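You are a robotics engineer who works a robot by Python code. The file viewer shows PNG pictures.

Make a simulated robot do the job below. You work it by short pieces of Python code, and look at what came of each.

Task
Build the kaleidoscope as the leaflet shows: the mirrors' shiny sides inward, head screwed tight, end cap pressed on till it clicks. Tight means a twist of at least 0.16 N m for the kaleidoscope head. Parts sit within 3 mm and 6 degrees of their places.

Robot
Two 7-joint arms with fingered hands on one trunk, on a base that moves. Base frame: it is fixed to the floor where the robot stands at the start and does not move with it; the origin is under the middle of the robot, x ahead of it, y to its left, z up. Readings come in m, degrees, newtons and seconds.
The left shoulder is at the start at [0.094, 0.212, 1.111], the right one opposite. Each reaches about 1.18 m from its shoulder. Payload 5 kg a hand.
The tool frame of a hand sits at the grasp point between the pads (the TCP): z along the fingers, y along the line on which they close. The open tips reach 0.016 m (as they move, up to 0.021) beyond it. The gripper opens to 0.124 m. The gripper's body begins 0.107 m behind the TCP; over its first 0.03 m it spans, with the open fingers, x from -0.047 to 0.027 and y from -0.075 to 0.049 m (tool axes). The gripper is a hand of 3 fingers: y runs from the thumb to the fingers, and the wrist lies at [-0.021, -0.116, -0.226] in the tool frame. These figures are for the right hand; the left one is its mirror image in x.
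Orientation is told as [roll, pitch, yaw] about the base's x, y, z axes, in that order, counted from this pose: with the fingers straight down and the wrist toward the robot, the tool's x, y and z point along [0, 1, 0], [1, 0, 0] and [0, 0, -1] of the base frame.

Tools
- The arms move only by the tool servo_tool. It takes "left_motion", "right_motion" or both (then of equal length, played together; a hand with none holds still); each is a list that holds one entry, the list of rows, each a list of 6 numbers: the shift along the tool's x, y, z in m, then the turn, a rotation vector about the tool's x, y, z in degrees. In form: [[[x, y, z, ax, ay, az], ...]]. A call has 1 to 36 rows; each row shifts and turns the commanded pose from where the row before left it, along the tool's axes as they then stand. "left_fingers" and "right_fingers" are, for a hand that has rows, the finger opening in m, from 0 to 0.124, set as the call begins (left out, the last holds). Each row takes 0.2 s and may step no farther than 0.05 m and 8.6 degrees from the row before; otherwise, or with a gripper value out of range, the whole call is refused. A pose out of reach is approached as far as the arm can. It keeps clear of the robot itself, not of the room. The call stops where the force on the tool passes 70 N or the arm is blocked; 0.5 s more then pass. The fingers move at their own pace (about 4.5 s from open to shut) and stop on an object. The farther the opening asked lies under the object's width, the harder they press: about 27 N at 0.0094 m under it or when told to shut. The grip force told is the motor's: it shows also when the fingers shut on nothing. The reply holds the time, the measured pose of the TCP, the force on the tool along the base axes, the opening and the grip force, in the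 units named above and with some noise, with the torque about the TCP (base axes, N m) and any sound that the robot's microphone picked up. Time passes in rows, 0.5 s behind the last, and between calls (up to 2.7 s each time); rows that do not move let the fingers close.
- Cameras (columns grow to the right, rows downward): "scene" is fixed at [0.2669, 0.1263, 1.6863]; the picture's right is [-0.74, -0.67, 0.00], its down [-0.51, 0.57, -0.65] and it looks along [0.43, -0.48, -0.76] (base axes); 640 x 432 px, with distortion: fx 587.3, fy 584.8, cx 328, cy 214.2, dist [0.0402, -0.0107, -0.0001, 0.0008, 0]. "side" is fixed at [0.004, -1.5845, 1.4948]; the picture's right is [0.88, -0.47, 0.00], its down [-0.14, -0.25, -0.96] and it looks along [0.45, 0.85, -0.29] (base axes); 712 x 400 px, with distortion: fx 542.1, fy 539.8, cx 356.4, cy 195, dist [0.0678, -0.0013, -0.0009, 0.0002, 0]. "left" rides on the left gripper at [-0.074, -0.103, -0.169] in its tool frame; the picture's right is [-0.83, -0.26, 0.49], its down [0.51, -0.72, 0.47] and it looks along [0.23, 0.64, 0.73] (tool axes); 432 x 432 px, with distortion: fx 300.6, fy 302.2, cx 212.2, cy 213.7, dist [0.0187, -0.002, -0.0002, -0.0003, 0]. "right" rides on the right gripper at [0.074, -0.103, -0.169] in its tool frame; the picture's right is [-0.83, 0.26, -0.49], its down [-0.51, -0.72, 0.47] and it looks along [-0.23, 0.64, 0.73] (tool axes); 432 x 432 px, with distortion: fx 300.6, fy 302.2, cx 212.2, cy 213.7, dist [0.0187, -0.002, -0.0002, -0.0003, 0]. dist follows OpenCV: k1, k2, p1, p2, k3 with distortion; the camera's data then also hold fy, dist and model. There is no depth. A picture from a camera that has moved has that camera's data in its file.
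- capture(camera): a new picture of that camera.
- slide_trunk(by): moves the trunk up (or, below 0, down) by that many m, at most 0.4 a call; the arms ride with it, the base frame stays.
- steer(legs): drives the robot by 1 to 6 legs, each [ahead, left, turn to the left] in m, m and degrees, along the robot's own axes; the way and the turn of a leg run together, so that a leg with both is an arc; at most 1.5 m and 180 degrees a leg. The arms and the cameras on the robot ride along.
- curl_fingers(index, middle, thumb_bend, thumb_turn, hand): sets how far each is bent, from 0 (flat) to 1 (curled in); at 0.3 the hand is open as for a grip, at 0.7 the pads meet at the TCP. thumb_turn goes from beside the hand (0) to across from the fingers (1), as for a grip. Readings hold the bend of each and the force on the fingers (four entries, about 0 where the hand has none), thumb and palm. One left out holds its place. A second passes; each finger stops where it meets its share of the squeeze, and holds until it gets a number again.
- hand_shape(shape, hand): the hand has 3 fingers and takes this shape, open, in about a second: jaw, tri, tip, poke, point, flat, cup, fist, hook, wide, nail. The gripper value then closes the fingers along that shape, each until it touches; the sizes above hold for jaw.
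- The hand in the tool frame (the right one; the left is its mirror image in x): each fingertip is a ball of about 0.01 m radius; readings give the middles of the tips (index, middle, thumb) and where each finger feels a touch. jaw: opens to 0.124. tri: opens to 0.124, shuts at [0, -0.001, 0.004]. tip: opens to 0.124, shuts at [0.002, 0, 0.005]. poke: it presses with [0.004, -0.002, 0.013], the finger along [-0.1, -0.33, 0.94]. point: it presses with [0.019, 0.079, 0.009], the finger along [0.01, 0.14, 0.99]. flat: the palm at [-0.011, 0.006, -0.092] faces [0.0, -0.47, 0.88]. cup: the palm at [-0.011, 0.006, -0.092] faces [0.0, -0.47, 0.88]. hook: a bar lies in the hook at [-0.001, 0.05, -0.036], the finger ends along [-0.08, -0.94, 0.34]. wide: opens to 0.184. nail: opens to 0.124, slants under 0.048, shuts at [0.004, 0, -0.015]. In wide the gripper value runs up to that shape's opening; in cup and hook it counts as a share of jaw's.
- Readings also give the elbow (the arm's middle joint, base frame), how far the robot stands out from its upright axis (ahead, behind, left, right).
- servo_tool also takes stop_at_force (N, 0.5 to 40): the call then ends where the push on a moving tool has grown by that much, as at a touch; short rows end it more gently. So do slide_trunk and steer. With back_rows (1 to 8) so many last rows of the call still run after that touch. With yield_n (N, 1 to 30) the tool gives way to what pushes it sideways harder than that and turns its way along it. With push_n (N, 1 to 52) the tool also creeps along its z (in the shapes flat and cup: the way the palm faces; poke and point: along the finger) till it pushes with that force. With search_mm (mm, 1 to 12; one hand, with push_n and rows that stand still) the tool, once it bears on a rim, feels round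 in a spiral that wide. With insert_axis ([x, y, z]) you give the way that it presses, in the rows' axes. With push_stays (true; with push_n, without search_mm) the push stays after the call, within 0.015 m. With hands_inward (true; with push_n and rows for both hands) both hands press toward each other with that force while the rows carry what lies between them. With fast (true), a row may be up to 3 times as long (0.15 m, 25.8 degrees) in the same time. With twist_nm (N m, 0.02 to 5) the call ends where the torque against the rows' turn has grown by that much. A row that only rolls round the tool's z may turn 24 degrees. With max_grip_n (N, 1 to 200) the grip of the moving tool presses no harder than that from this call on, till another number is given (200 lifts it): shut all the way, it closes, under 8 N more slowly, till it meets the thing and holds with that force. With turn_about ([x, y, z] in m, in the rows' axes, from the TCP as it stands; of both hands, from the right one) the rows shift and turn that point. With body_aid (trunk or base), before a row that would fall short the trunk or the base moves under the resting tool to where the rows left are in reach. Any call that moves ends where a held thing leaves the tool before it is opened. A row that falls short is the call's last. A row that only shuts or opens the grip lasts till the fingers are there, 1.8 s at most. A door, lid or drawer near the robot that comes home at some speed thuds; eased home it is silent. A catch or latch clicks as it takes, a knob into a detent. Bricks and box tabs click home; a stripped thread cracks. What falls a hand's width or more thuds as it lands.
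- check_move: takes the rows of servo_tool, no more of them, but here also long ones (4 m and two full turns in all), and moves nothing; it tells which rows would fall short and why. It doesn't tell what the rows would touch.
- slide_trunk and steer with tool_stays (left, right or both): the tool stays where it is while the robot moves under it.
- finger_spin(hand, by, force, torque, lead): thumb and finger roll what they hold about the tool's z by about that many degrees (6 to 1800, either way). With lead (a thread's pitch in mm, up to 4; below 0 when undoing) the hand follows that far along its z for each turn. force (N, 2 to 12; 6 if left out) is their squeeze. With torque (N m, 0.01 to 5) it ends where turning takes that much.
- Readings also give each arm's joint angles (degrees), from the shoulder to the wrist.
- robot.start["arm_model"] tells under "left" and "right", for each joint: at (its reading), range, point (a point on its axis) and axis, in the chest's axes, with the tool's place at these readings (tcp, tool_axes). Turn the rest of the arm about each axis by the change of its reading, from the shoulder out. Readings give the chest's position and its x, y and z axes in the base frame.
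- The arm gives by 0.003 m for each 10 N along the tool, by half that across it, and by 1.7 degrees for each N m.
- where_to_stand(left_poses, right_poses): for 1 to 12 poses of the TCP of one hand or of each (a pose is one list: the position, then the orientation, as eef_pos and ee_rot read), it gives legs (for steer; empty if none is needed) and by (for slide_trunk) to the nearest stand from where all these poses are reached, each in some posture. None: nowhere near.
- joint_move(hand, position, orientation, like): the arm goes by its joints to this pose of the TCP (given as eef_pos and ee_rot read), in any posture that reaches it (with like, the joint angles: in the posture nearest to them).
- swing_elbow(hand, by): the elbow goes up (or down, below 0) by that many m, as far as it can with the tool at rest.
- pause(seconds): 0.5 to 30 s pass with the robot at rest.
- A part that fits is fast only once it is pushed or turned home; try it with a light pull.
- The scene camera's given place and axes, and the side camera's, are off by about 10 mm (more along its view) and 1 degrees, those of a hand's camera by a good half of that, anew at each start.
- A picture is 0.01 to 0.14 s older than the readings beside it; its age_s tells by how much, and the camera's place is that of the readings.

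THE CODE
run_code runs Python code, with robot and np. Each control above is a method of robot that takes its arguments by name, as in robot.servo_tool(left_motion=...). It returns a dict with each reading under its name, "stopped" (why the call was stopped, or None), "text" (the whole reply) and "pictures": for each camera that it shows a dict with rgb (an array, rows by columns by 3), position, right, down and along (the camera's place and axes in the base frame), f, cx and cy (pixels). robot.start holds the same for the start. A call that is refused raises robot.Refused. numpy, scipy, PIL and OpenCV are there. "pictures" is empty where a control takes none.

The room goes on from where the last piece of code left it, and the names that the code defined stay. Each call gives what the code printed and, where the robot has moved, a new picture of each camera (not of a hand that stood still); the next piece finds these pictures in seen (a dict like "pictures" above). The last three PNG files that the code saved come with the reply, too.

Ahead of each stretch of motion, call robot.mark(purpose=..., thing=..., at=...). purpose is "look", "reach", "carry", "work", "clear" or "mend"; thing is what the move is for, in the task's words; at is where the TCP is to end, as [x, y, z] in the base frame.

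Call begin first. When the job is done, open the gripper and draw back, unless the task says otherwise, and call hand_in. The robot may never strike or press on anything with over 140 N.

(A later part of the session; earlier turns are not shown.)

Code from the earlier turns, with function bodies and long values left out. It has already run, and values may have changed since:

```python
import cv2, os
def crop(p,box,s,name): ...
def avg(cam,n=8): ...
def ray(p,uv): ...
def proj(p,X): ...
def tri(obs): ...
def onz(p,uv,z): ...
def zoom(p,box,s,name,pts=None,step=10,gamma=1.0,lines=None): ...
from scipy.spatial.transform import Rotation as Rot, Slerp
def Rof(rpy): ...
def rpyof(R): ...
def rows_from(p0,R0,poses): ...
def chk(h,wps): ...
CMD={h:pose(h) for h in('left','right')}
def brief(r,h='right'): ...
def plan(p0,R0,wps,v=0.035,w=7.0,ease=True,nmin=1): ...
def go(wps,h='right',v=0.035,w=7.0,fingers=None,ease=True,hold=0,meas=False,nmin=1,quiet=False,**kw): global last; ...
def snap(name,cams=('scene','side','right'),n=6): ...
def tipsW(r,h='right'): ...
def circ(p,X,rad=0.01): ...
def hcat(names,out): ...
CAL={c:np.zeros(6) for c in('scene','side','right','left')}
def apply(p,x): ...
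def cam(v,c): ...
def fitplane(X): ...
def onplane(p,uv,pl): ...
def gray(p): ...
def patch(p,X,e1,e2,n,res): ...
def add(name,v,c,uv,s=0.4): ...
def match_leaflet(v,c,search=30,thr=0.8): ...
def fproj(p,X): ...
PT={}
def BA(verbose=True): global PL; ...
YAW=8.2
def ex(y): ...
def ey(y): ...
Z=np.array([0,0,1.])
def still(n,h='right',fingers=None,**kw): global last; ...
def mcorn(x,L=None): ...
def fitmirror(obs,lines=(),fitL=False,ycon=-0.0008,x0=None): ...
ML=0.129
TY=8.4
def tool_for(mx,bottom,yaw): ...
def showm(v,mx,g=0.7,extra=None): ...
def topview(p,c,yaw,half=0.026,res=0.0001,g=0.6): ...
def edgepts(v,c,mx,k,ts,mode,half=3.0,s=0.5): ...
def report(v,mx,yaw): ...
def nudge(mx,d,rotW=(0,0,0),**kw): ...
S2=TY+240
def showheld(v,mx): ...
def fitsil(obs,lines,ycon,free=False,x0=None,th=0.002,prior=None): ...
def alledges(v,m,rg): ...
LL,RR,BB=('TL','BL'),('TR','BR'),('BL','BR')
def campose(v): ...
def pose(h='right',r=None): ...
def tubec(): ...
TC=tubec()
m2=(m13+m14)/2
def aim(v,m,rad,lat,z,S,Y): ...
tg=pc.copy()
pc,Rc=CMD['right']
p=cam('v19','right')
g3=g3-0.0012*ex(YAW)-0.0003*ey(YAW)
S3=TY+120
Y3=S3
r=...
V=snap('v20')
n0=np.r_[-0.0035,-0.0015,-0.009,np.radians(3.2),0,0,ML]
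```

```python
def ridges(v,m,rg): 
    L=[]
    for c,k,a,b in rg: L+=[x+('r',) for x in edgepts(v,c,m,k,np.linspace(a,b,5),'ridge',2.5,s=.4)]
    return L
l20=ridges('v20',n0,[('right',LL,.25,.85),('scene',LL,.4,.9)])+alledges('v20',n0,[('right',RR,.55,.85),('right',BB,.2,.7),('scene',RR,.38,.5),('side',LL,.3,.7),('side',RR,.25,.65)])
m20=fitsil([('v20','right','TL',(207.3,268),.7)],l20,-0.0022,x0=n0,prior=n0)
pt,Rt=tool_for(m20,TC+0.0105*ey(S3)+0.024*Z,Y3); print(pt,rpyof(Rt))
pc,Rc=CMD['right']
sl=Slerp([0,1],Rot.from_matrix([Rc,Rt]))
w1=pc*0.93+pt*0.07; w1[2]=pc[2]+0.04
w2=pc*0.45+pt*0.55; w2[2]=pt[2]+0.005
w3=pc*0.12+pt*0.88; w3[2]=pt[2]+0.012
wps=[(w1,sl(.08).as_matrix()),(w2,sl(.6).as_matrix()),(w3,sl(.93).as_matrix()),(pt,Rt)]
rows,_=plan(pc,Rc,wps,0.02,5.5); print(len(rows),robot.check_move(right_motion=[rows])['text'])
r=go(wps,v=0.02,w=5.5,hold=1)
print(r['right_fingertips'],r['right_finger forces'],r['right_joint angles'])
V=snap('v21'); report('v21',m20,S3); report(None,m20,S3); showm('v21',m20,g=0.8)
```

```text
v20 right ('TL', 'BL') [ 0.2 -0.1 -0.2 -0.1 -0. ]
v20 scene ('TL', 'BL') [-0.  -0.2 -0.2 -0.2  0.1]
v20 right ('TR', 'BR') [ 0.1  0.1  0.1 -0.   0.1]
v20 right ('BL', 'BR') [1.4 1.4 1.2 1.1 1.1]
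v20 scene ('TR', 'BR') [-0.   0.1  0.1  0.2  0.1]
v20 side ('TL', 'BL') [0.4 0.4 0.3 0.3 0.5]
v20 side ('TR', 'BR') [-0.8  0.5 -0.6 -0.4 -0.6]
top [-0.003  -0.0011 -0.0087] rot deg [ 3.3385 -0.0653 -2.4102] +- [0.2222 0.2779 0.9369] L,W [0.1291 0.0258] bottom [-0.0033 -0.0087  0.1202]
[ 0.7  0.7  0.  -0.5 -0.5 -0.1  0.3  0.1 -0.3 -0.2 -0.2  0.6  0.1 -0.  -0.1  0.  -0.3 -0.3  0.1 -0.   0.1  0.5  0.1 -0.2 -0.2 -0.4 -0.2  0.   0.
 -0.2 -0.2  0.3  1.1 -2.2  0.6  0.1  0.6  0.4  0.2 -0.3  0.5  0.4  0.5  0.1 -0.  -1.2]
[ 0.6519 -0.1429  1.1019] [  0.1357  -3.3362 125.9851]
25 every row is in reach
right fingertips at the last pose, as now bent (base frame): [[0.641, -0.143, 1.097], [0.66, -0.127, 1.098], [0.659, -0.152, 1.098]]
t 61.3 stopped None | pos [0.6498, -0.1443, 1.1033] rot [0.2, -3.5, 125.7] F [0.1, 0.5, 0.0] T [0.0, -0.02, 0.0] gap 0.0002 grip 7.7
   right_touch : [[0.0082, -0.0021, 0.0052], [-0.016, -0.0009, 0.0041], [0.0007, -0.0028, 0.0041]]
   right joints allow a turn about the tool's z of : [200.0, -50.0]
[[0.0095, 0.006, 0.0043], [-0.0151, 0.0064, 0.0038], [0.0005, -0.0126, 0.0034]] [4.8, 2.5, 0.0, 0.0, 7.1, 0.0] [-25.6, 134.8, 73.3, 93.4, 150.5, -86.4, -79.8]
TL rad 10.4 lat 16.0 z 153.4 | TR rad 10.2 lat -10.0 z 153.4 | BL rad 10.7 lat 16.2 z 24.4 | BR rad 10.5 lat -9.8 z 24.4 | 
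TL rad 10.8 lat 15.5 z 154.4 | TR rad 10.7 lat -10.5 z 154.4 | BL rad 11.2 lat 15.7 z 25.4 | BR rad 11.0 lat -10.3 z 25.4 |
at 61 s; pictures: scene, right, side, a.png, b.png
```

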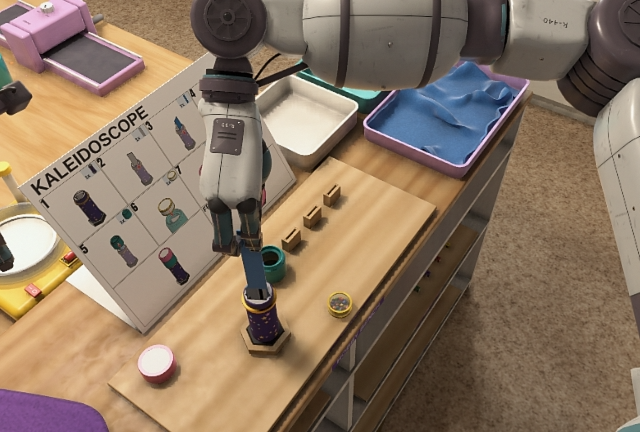

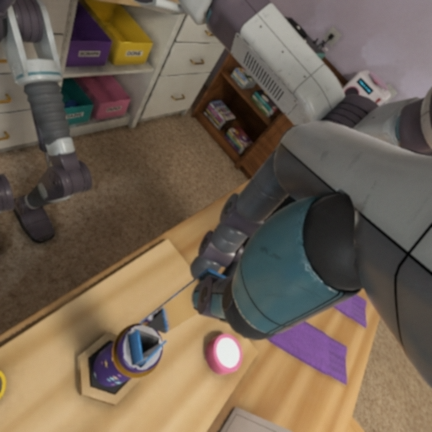

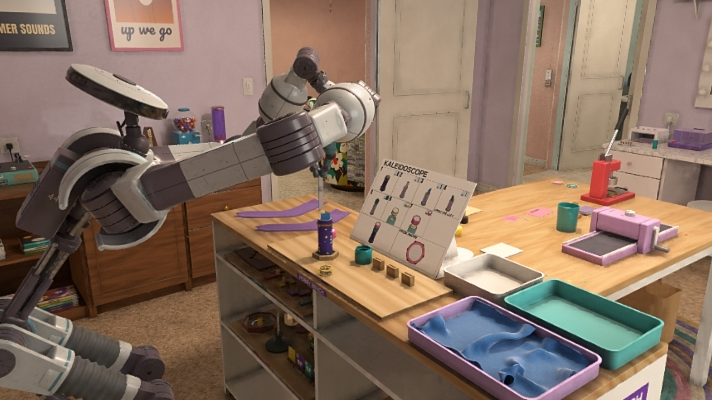

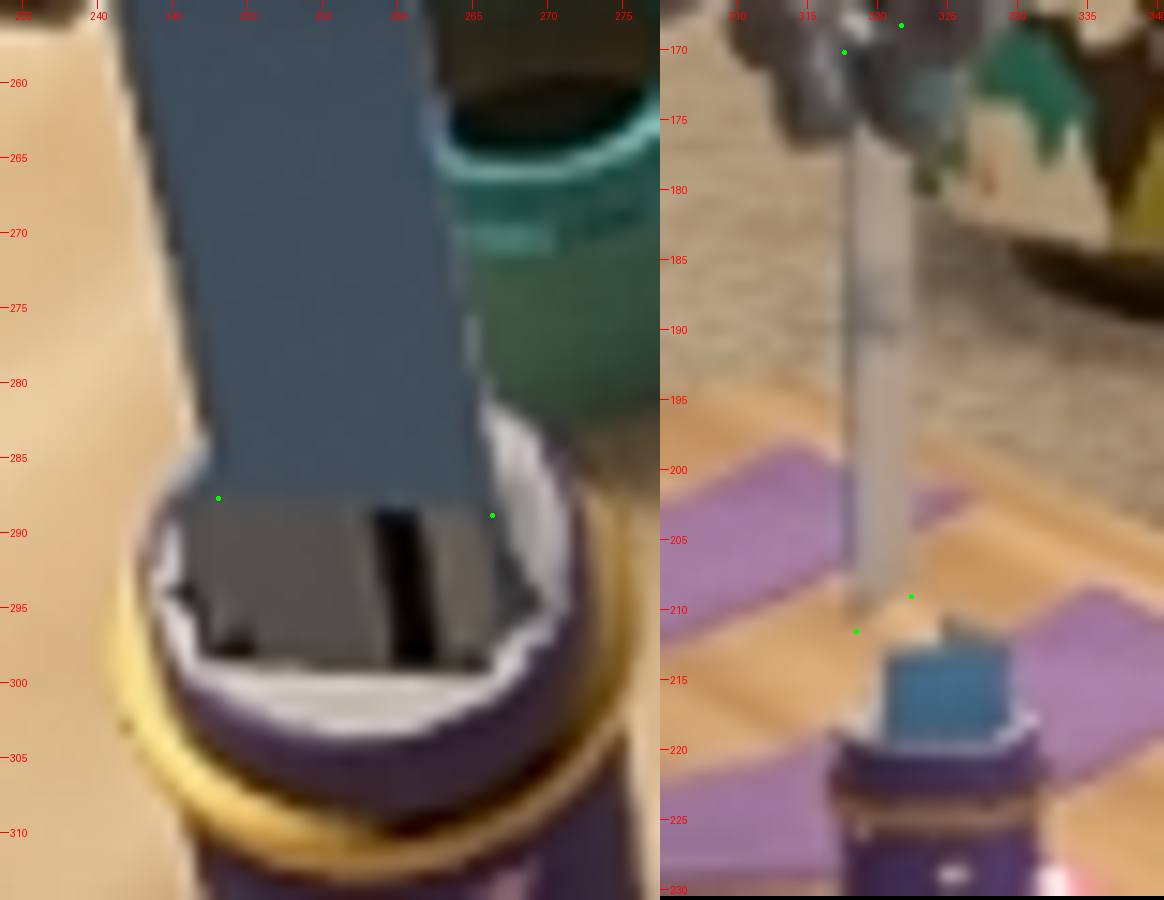

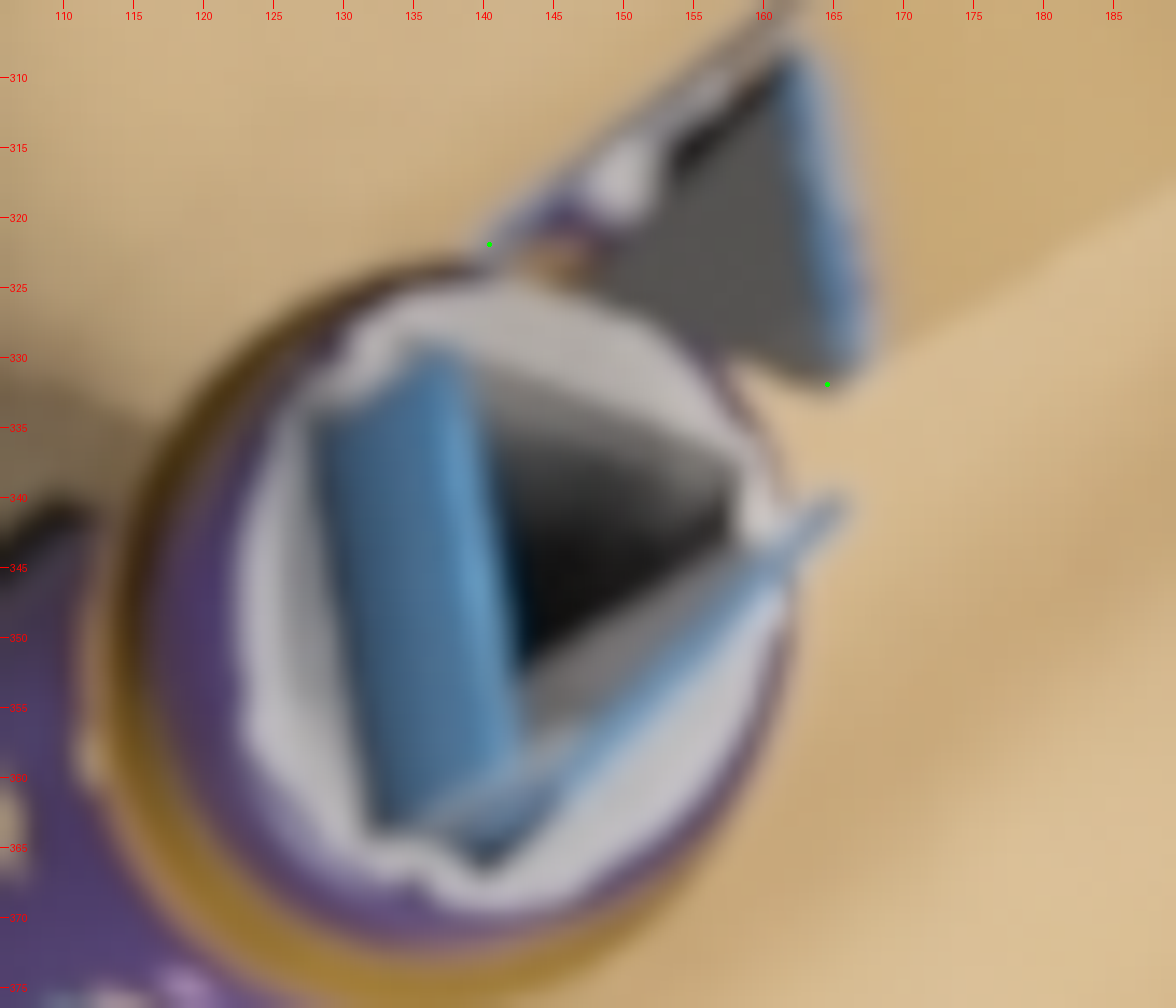

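```python
for n,uv in dict(A1=(139.8,367),A2=(131.5,364.5),B1=(126.8,334),C1=(158.7,337.7),B2=(133.5,328.5)).items(): add(n,'v21','right',uv,.6)
def blob(p,uv,rad=22,thr=None):
    rgb=p['rgb']; u,v=int(uv[0]),int(uv[1]); w=rgb[v-rad:v+rad,u-rad:u+rad]; g=w[...,2]*0.5+w[...,1]*0.5
    t=g[rad,rad]*0.85; n,lab=cv2.connectedComponents(np.uint8(g>t)); yy,xx=np.nonzero(lab==lab[rad,rad]); return (xx.mean()+u-rad,yy.mean()+v-rad),len(xx)
P_=cam('v21','right'); print({k:proj(P_,PT[k])[0].round(1) for k in('A1','A2','B1','C1','cap')})
uv,n=blob(V['right'],(227,352)); print(uv,n); add('cap','v21','right',uv,.5)
BA(False); TC=tubec(); print(TC,np.mean([PT[k] for k in('A1','A2','B1','B2','C1','C2')],0),PT['cap'],PT['head'],PT['cell'],CAL['right'])
P_=cam('v21','right'); print({k:proj(P_,PT[k])[0].round(1) for k in('A1','A2','B1','C1','cap')})
l21=ridges('v21',m20,[('right',LL,.25,.6),('side',LL,.3,.9)])+alledges('v21',m20,[('right',RR,.55,.85),('scene',LL,.45,.85),('scene',RR,.35,.85),('side',RR,.3,.7)])
m21=fitsil([('v21','right','TL',(207.3,268),.7),('v21','right','BL',(139.6,322.5),.6),('v21','right','BR',(164.7,333),.6),('v21','scene','BR',(247.7,287.9),.5)],l21,-0.0022,x0=m20,prior=m20)
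report('v21',m21,S3)
for k in ('B2','C1'): d=PT[k]-TC; print(k,d@ey(S3),d@ex(S3))
```

```text
{'A1': array([141.2, 366.7]), 'A2': array([132.7, 363.9]), 'B1': array([128.7, 333.1]), 'C1': array([159.6, 336.9]), 'cap': array([227.7, 351. ])}
(np.float64(227.49719626168223), np.float64(352.17383177570093)) 535
[ 0.6621 -0.1512  0.9573] [ 0.6625 -0.1514  0.9573] [ 0.7437 -0.0012  0.8543] [ 0.7447 -0.2424  0.8766] [ 0.6076 -0.2675  0.8503] [ 0.0016 -0.002  -0.0006 -0.0024  0.0083  0.0085]
{'A1': array([140. , 367.1]), 'A2': array([131.6, 364.5]), 'B1': array([127.5, 333.8]), 'C1': array([158.7, 337.6]), 'cap': array([227.2, 351.8])}
v21 right ('TL', 'BL') [-0.5 -0.4 -0.3 -0.3 -0.2]
v21 side ('TL', 'BL') [-0.3 -0.4 -0.1  0.2 -0. ]
v21 right ('TR', 'BR') [-1.6 -1.6 -1.3 -1.5 -1.3]
v21 scene ('TL', 'BL') [-1.5 -2.1 -0.4 -1.8 -0.6]
v21 scene ('TR', 'BR') [-0.5 -0.  -0.2 -0.2 -0.1]
v21 side ('TR', 'BR') [-0.7 -0.8 -0.9 -0.8 -0.3]
top [-0.0029 -0.002  -0.0093] rot deg [ 3.4176  0.0144 -2.11  ] +- [0.2847 0.23   0.8819] L,W [0.129  0.0262] bottom [-0.0031 -0.0097  0.1195]
[-0.4  0.8 -0.3 -0.  -1.3 -0.4  0.5 -1.4 -0.5 -0.3 -0.1 -0.1  0.1 -0.2 -0.5  0.3  1.   0.5  0.1  0.2 -0.4  0.2 -0.2  2.1  3.6 -0.7  2.8 -0.2 -1.1
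  0.2 -0.3 -0.2  0.1  0.3  0.6  0.8  0.6 -0.7 -0.8  0.   0.4  0.1 -0.8 -0.9  0.1  0.   0.2]
TL rad 10.2 lat 15.8 z 154.3 | TR rad 9.9 lat -10.2 z 154.2 | BL rad 10.3 lat 16.2 z 25.3 | BR rad 10.0 lat -9.8 z 25.2 | 
B2 0.011412556039076528 0.013993240011124047
C1 0.012804479349386472 -0.01399558411343629
at 61 s; pictures: none, as the robot has not moved
```

```python
m3=m21
a=nudge(m3,-0.0029*ex(S3)+0.0005*ey(S3)-0.005*Z,(0,0,0.3)); b=(a[0]-0.014*Z,a[1])
r=go([a,b],v=0.004,stop_at_force=2.5,hold=2)
V=snap('v22'); report('v22',m3,S3); report(None,m3,S3); showm('v22',m3,g=0.8)
l22=ridges('v22',m3,[('right',LL,.25,.6),('side',LL,.3,.85)])+alledges('v22',m3,[('right',RR,.55,.75),('scene',LL,.45,.8),('scene',RR,.35,.8),('side',RR,.3,.7)])
m22=fitsil([],l22,-0.0022,x0=m3,prior=m3);report('v22',m22,S3)
```

```text
t 63.3 stopped None | pos [0.6536, -0.1408, 1.0817] rot [0.1, -3.5, 126.2] F [-0.6, -0.2, 0.2] T [0.04, 0.01, 0.0] gap 0.0002 grip 7.7
   left_mean force : [0.07, -0.14, 0.55]
   right_mean force : [-0.2, -0.03, -0.22]
   right_touch : [[0.0082, -0.0004, 0.0046], [-0.0147, -0.0016, 0.0035], [0.0017, -0.0035, 0.004]]
   right joints allow a turn about the tool's z of : [200.0, -60.0]
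TL rad 9.3 lat 11.1 z 135.4 | TR rad 9.2 lat -14.9 z 135.3 | BL rad 9.5 lat 11.6 z 6.4 | BR rad 9.4 lat -14.4 z 6.3 | 
TL rad 10.8 lat 10.3 z 133.6 | TR rad 10.7 lat -15.7 z 133.6 | BL rad 10.9 lat 10.4 z 4.6 | BR rad 10.9 lat -15.6 z 4.6 | 
v22 right ('TL', 'BL') [ 0.6  0.5  0.4 -0.3 -0.9]
v22 side ('TL', 'BL') [-0.8  0.8  0.4  0.6  0.2]
v22 right ('TR', 'BR') [-1.3 -1.3 -1.4 -1.4 -1.7]
v22 scene ('TL', 'BL') [ 0.5  0.9  0.9  0.7 -1.8]
v22 scene ('TR', 'BR') [0.3 0.9 1.2 1.5 1.5]
v22 side ('TR', 'BR') [-0.1  1.5  0.3  0.6 -0.1]
top [-0.0023 -0.0013 -0.0093] rot deg [ 3.2012 -1.2257 -1.4632] +- [0.4589 0.393  1.1205] L,W [0.129  0.0261] bottom [-0.0051 -0.0085  0.1195]
[-0.   0.4  0.8 -0.3 -1.3 -2.6  1.5  0.6  1.2  0.3  0.4  0.1  0.2 -0.   0.5 -0.3 -0.8 -0.4  0.5  7.2 -1.  -0.1  0.1  0.3 -0.2 -0.1 -4.2 -1.3 -2.1
 -0.4  0.2  0.   0.3  0.6  0.6  0.  -0.1 -0.6  0.3]
TL rad 10.1 lat 11.7 z 135.1 | TR rad 9.7 lat -14.3 z 135.6 | BL rad 10.7 lat 9.5 z 6.1 | BR rad 10.3 lat -16.5 z 6.6 |
at 63 s; pictures: scene, right, side, a.png, b.png
```

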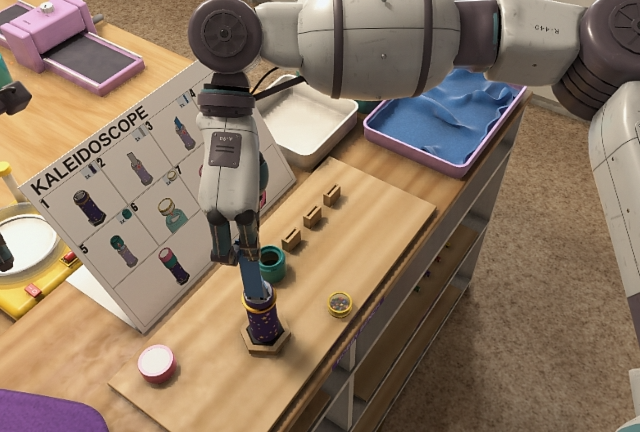

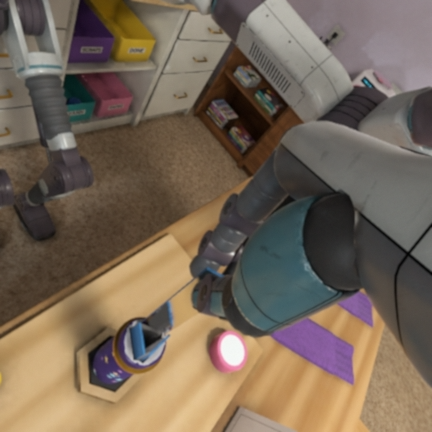

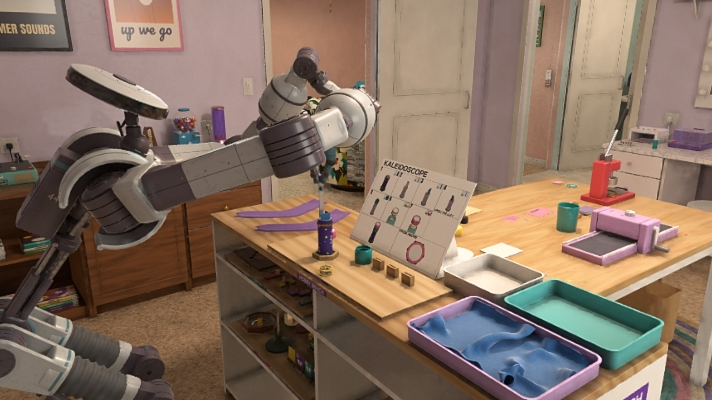

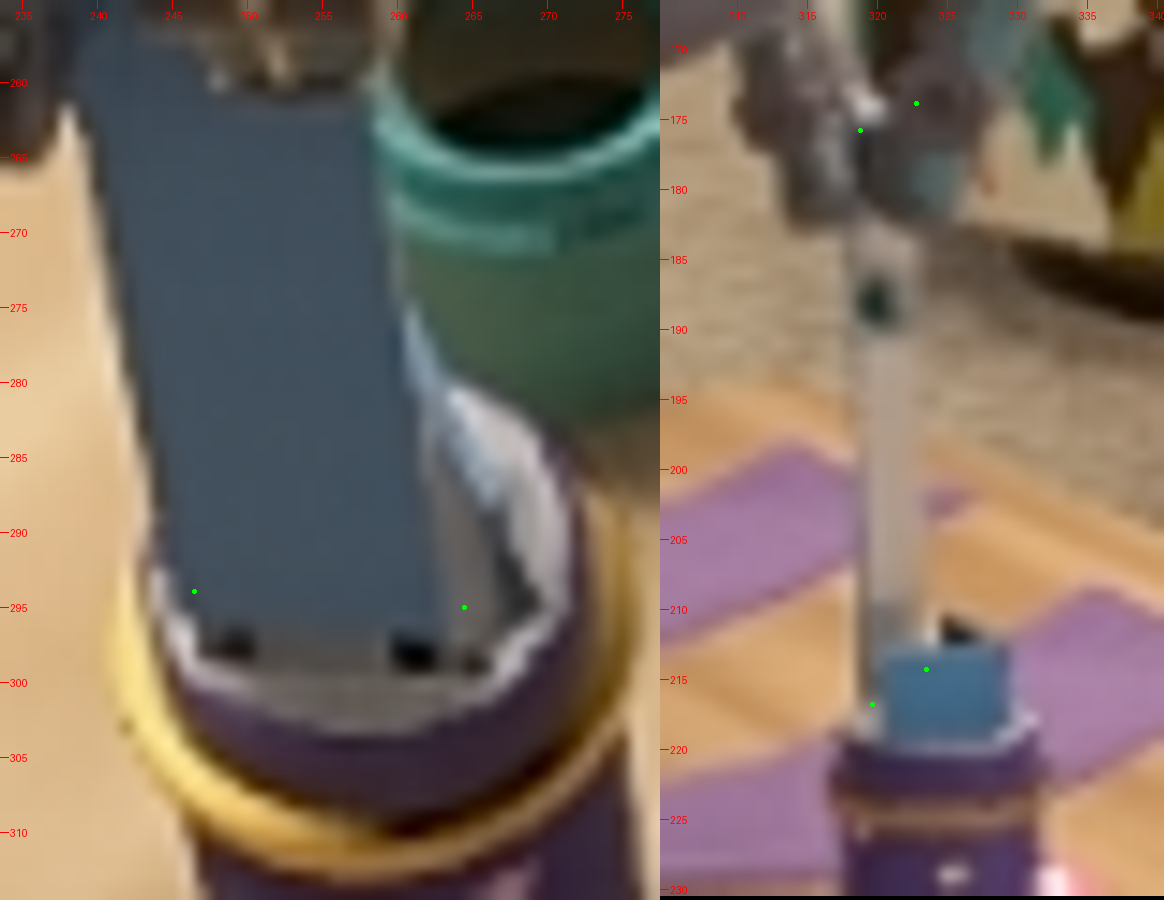

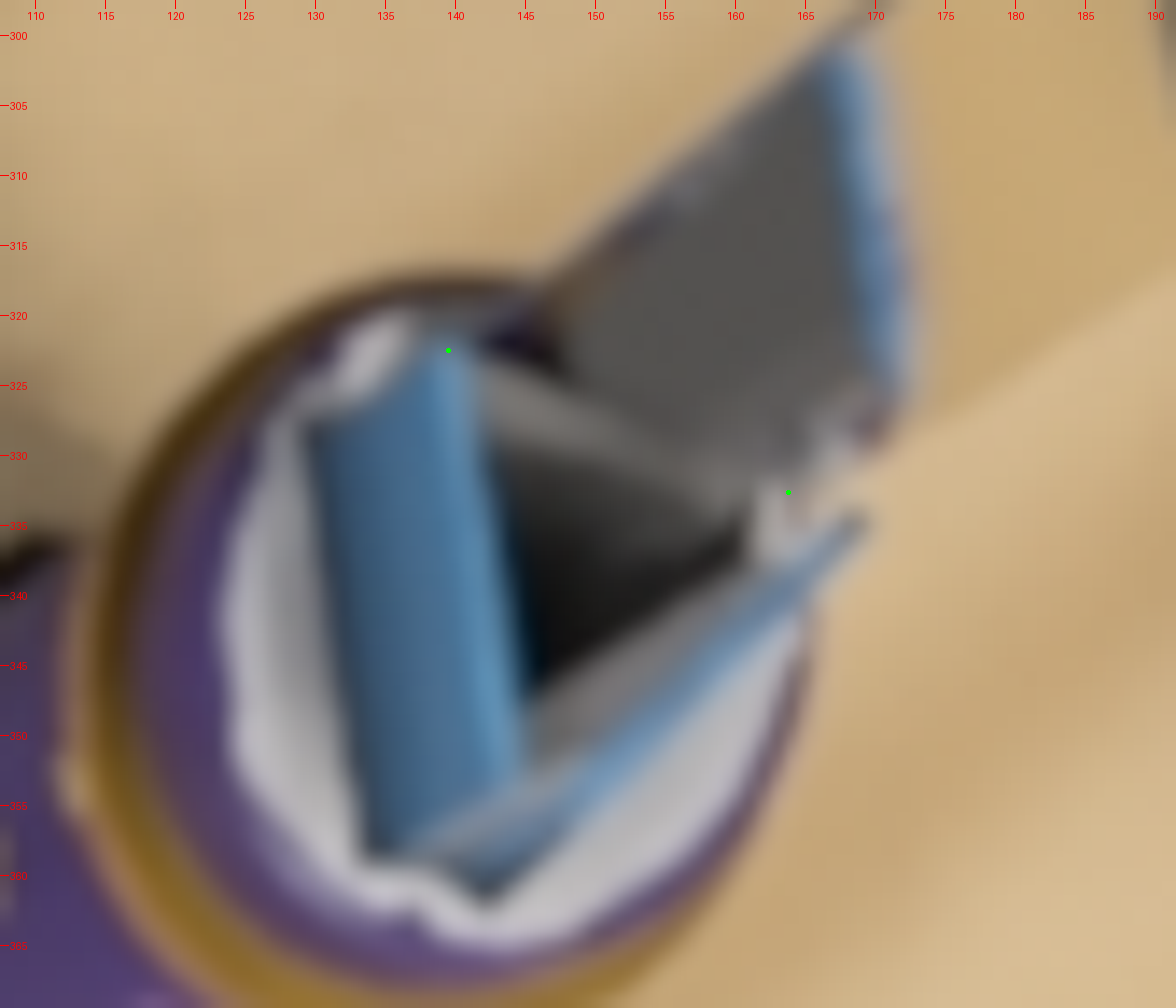

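```python
print(CMD['right'][0])
a=nudge(m3,0.003*ex(S3)-0.0015*Z)
r=go([a],v=0.002,hold=2)
V=snap('v23'); print(CMD['right'][0]); report('v23',m3,S3); report(None,m3,S3); showm('v23',m3,g=0.8)
```

```text
[ 0.6539 -0.1407  1.0829]
t 64.7 stopped None | pos [0.6509, -0.1426, 1.0805] rot [0.1, -3.5, 126.2] F [0.3, 0.1, 0.3] T [-0.03, 0.03, 0.0] gap 0.0002 grip 8.1
   left_mean force : [0.37, -0.05, -0.03]
   right_mean force : [-0.01, 0.04, -0.17]
   right_touch : [[0.0092, -0.0014, 0.005], [-0.015, -0.0009, 0.0038], [0.0015, -0.0034, 0.0035]]
   right joints allow a turn about the tool's z of : [210.0, -60.0]
[ 0.6516 -0.1426  1.0814]
TL rad 11.1 lat 15.5 z 132.2 | TR rad 11.0 lat -10.5 z 132.1 | BL rad 11.2 lat 15.9 z 3.2 | BR rad 11.1 lat -10.1 z 3.1 | 
TL rad 11.0 lat 13.6 z 132.4 | TR rad 11.0 lat -12.4 z 132.4 | BL rad 11.2 lat 13.7 z 3.4 | BR rad 11.2 lat -12.3 z 3.4 |
at 65 s; pictures: scene, right, side, a.png, b.png
```

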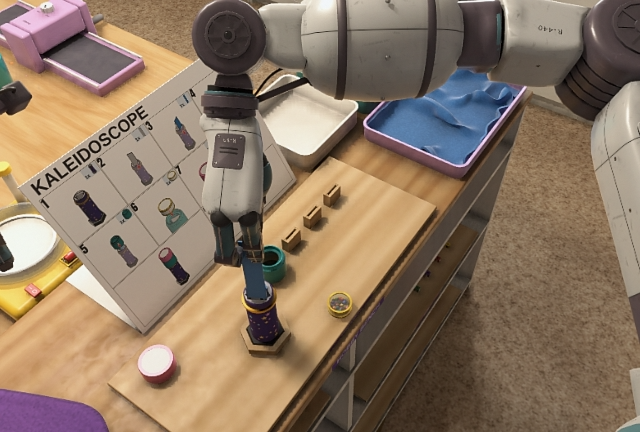

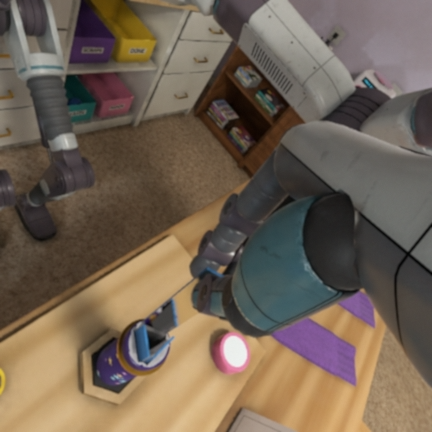

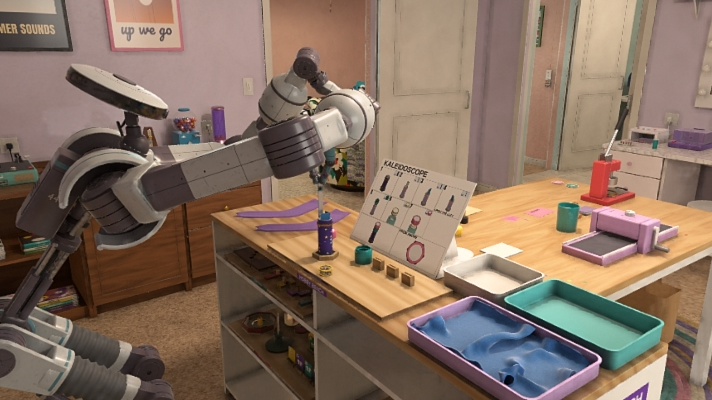

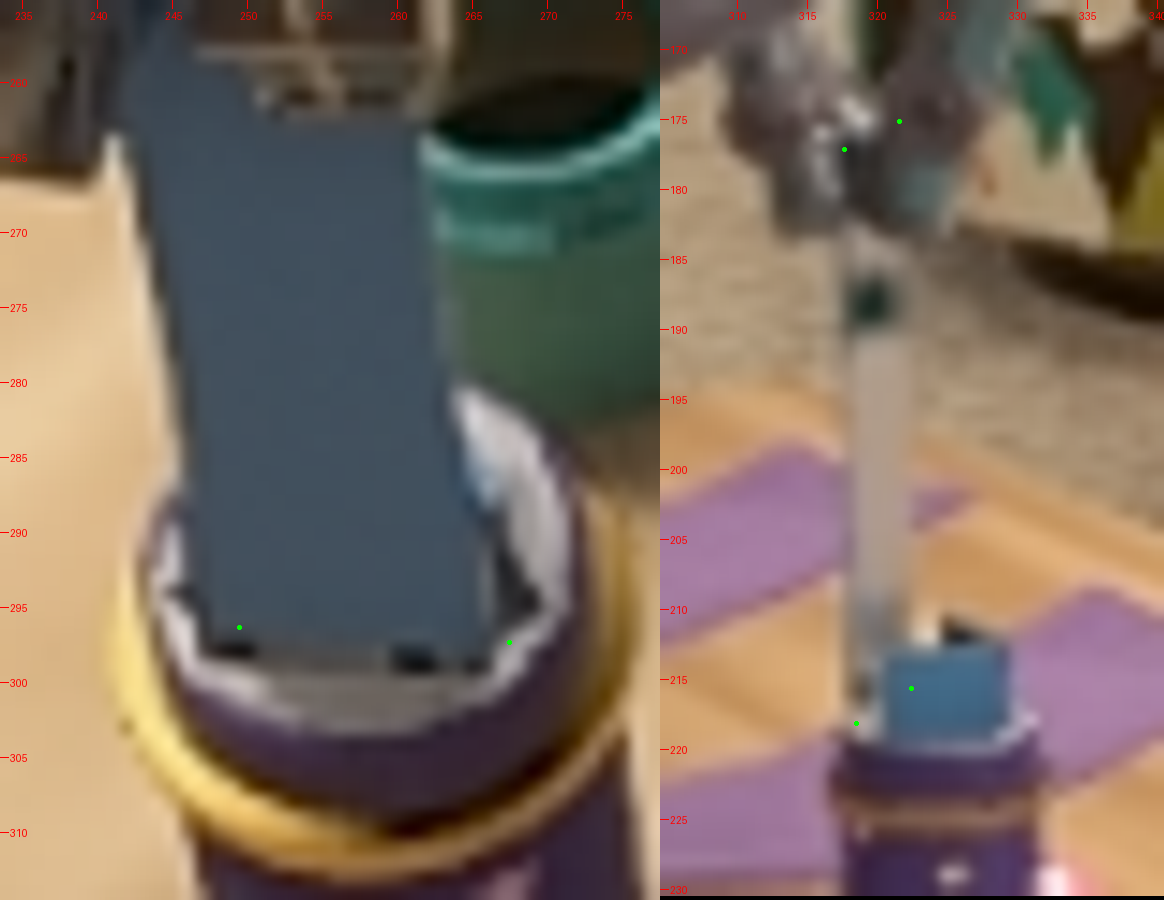

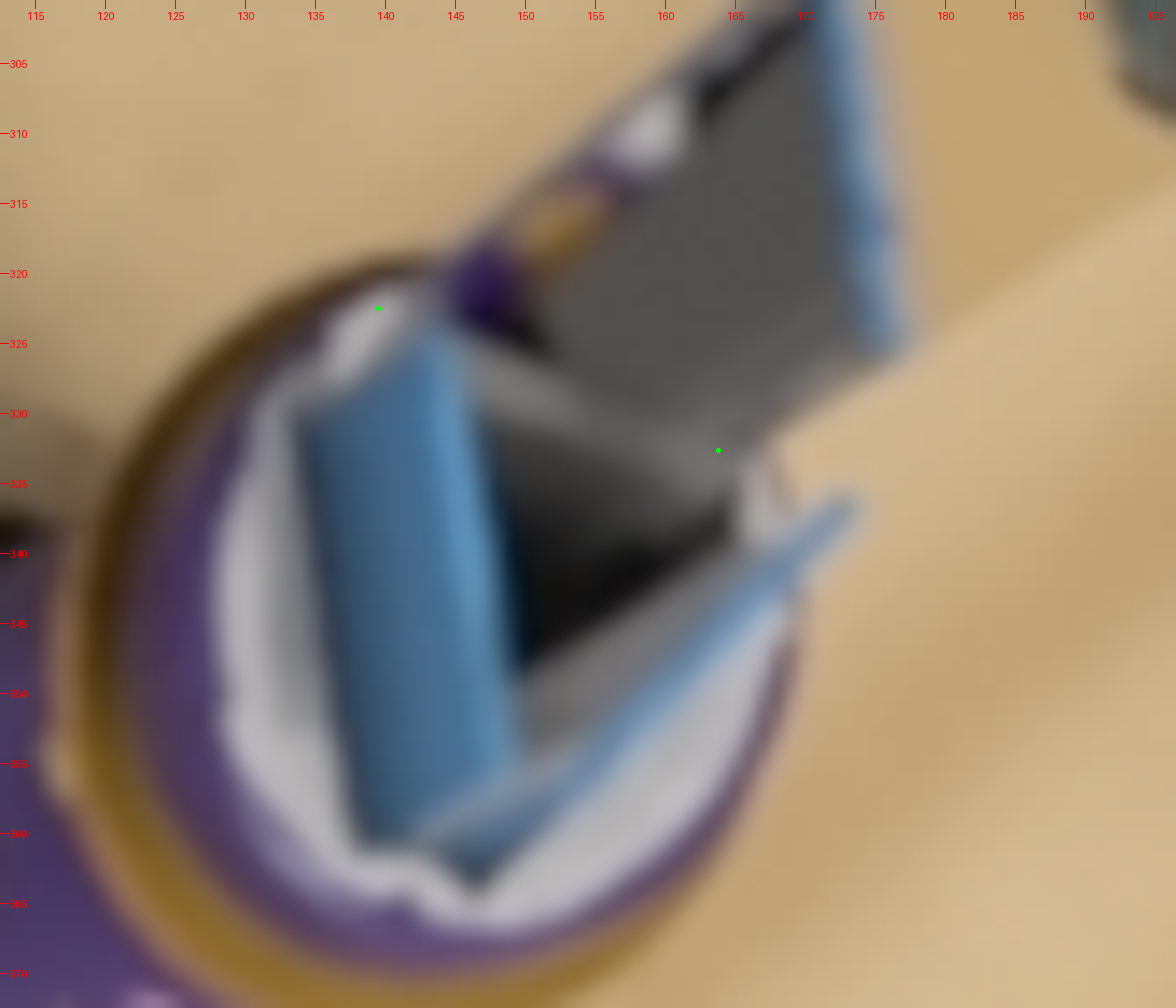

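```python
a=nudge(m3,-0.0006*ey(S3)-0.001*Z)
p0,R0_=CMD['right']
poses=[a]+[(a[0]-z*Z,a[1]) for z in(0.002,0.004,0.006,0.008,0.011,0.014,0.018,0.022,0.026,0.026,0.026)]
r=robot.servo_tool(right_motion=[rows_from(p0,R0_,poses)],stop_at_force=2.5); last=r; brief(r); CMD['right']=poses[-1] if r['stopped'] is None else pose()
print(r['right_fingertips'],r['right_finger forces'])
V=snap('v24'); report(None,m3,S3); showm('v24',m3,g=0.7)
```

```text
t 67.3 stopped None | pos [0.6512, -0.1428, 1.0552] rot [0.1, -3.5, 126.2] F [0.2, -0.3, 0.1] T [0.01, 0.0, 0.01] gap 0.0002 grip 8.2
   left_mean force : [-0.11, 0.27, 0.04]
   right_mean force : [-0.02, -0.26, -0.64]
   right_touch : [[0.0089, -0.0008, 0.0057], [-0.0156, -0.002, 0.0032], [0.0014, -0.0035, 0.0037]]
   right joints allow a turn about the tool's z of : [210.0, -60.0]
[[0.0098, 0.0063, 0.006], [-0.0151, 0.0064, 0.0038], [0.0011, -0.0109, 0.0036]] [4.7, 2.6, 0.1, 0.0, 7.5, 0.0]
TL rad 10.7 lat 13.5 z 107.1 | TR rad 10.6 lat -12.5 z 107.1 | BL rad 10.9 lat 13.6 z -21.9 | BR rad 10.8 lat -12.4 z -21.9 |
at 67 s; pictures: scene, right, side, a.png, b.png
```

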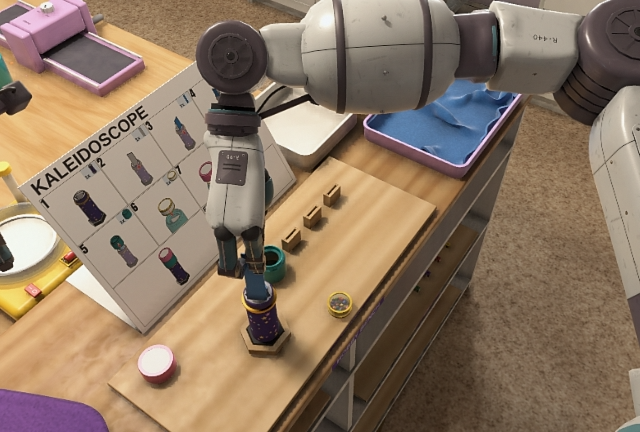

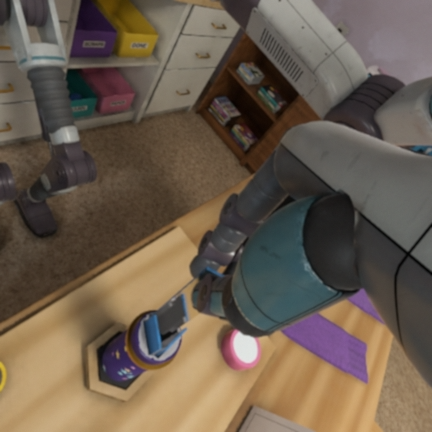

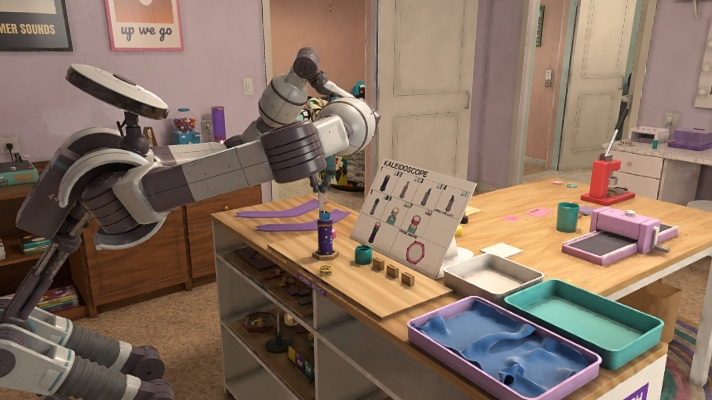

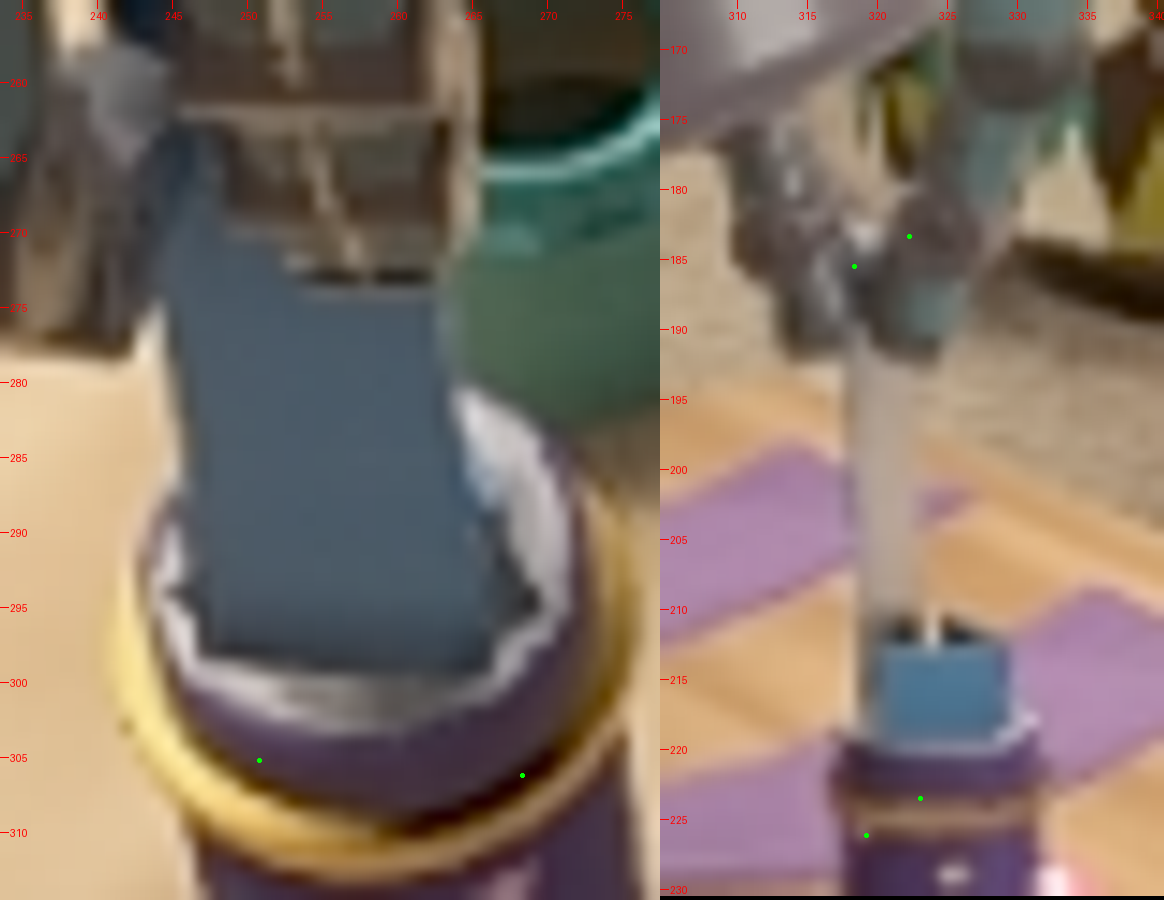

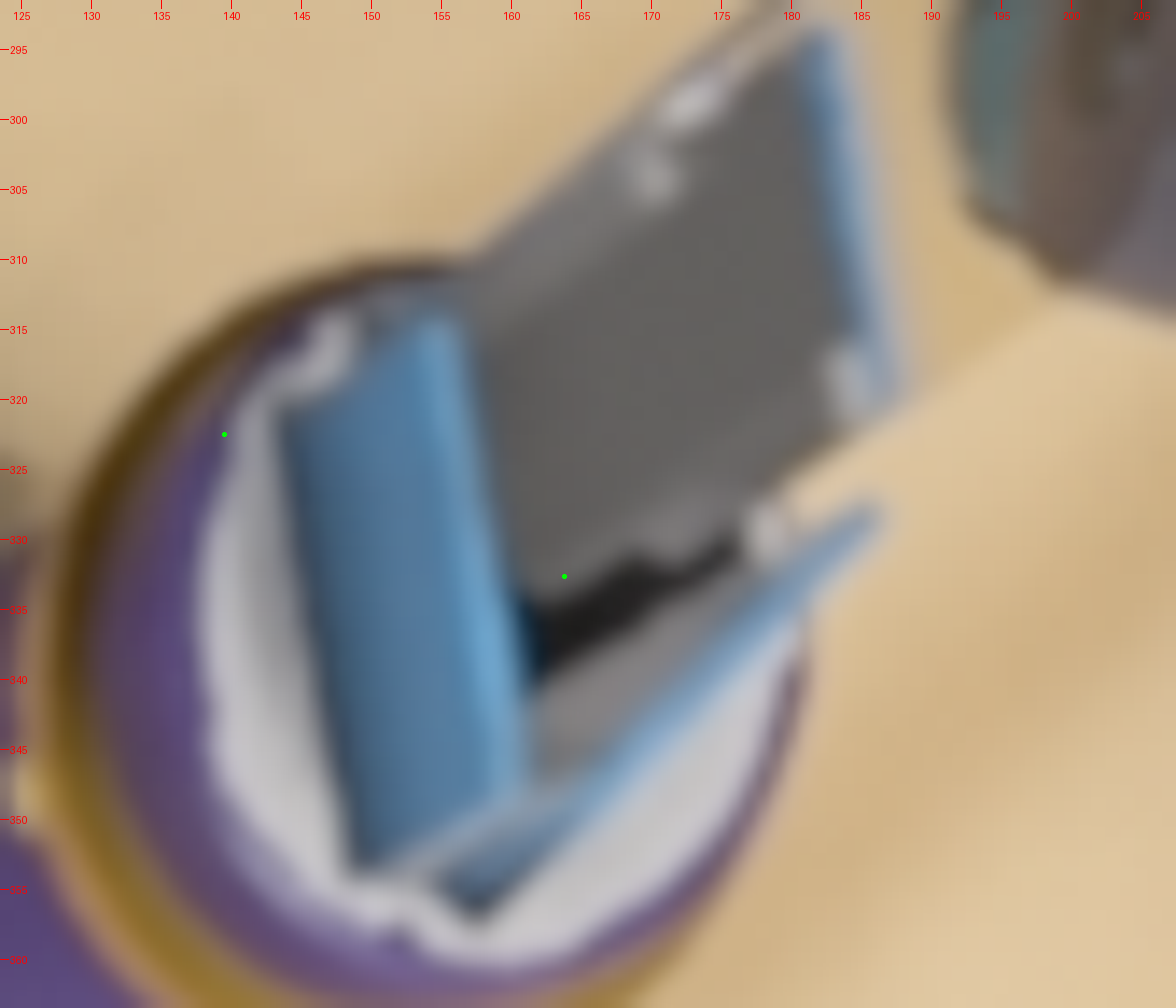

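```python
pc,Rc=CMD['right']; tg=pc.copy(); tg[2]=0.9935
r=go([(tg,Rc)],v=0.005,stop_at_force=2.5,ease=False,hold=1)
print(r['right_fingertips'],r['right_finger forces'])
if r['stopped'] is None or r['right_eef_pos'][2]<0.997:
    robot.mark(purpose='clear',thing='third mirror',at=(tg+0.02*Z).tolist())
    pc,Rc=CMD['right']
    r=go([(pc+0.003*Z,Rc)],v=0.004,ease=False,hold=3,fingers=0.024)
V=snap('v25')
def ring(c,rad,z):
    t=np.linspace(0,2*np.pi,60); return np.stack([c[0]+rad*np.cos(t),c[1]+rad*np.sin(t),0*t+z],1)
def showrings(views,rings,c,out,half=0.045,px=420,g=.8):
    names=[]
    for i,(v,cn) in enumerate(views):
        p=cam(v,cn); u,vv=proj(p,c)[0]; h=int(half*p['f']/((c-p['position'])@p['along']))+1
        zoom(p,(int(u-h),int(vv-h),int(u+h),int(vv+h)),max(1,int(round(px/(2*h)))),'t%d.png'%i,lines=[proj(p,x) for x in rings],gamma=g); names.append('t%d.png'%i)
    hcat(names,out)
hd=PT['head']; ZB=0.832
showrings([('v0','scene'),('v0','side'),('v2','right')],[ring(hd,0.0215,hd[2]),ring(hd,0.0255,hd[2]-0.007),ring(hd,0.0255,ZB)],hd-0.02*Z,'a.png',px=520)
showrings([('v0','scene'),('v0','side'),('v1','right')],[ring(TC,0.0215,TC[2]),ring(TC,0.0245,TC[2]-0.013),ring(TC,0.0215,ZB+0.01)],TC-0.03*Z,'b.png',px=520,half=0.06)
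showrings([('v25','scene'),('v25','side'),('v25','right')],[],TC+0.01*Z,'c.png',px=520,half=0.04)
```

```text
t 70.3 stopped None | pos [0.6527, -0.1421, 0.9944] rot [0.1, -3.5, 126.2] F [-0.9, 0.4, 1.0] T [0.04, -0.02, 0.02] gap 0.0002 grip 7.6
   right_touch : [[0.0086, -0.0015, 0.0051], [-0.0149, -0.0009, 0.0027], [0.0009, -0.0031, 0.0038]]
   right joints allow a turn about the tool's z of : [220.0, -70.0]
[[0.0098, 0.0063, 0.006], [-0.0151, 0.0064, 0.0038], [0.0011, -0.0109, 0.0036]] [4.8, 2.6, 0.0, 0.1, 7.6, 0.0]
t 71.6 stopped None | pos [0.6516, -0.1425, 0.9952] rot [0.1, -3.5, 126.2] F [-0.6, 0.1, -0.7] T [0.03, 0.02, -0.01] gap 0.0204 grip 0.0
   left_mean force : [0.06, -0.05, 0.12]
   right_mean force : [0.45, -0.14, 0.32]
   right joints allow a turn about the tool's z of : [210.0, -70.0]
at 72 s; pictures: scene, right, side, a.png, b.png, c.png
```

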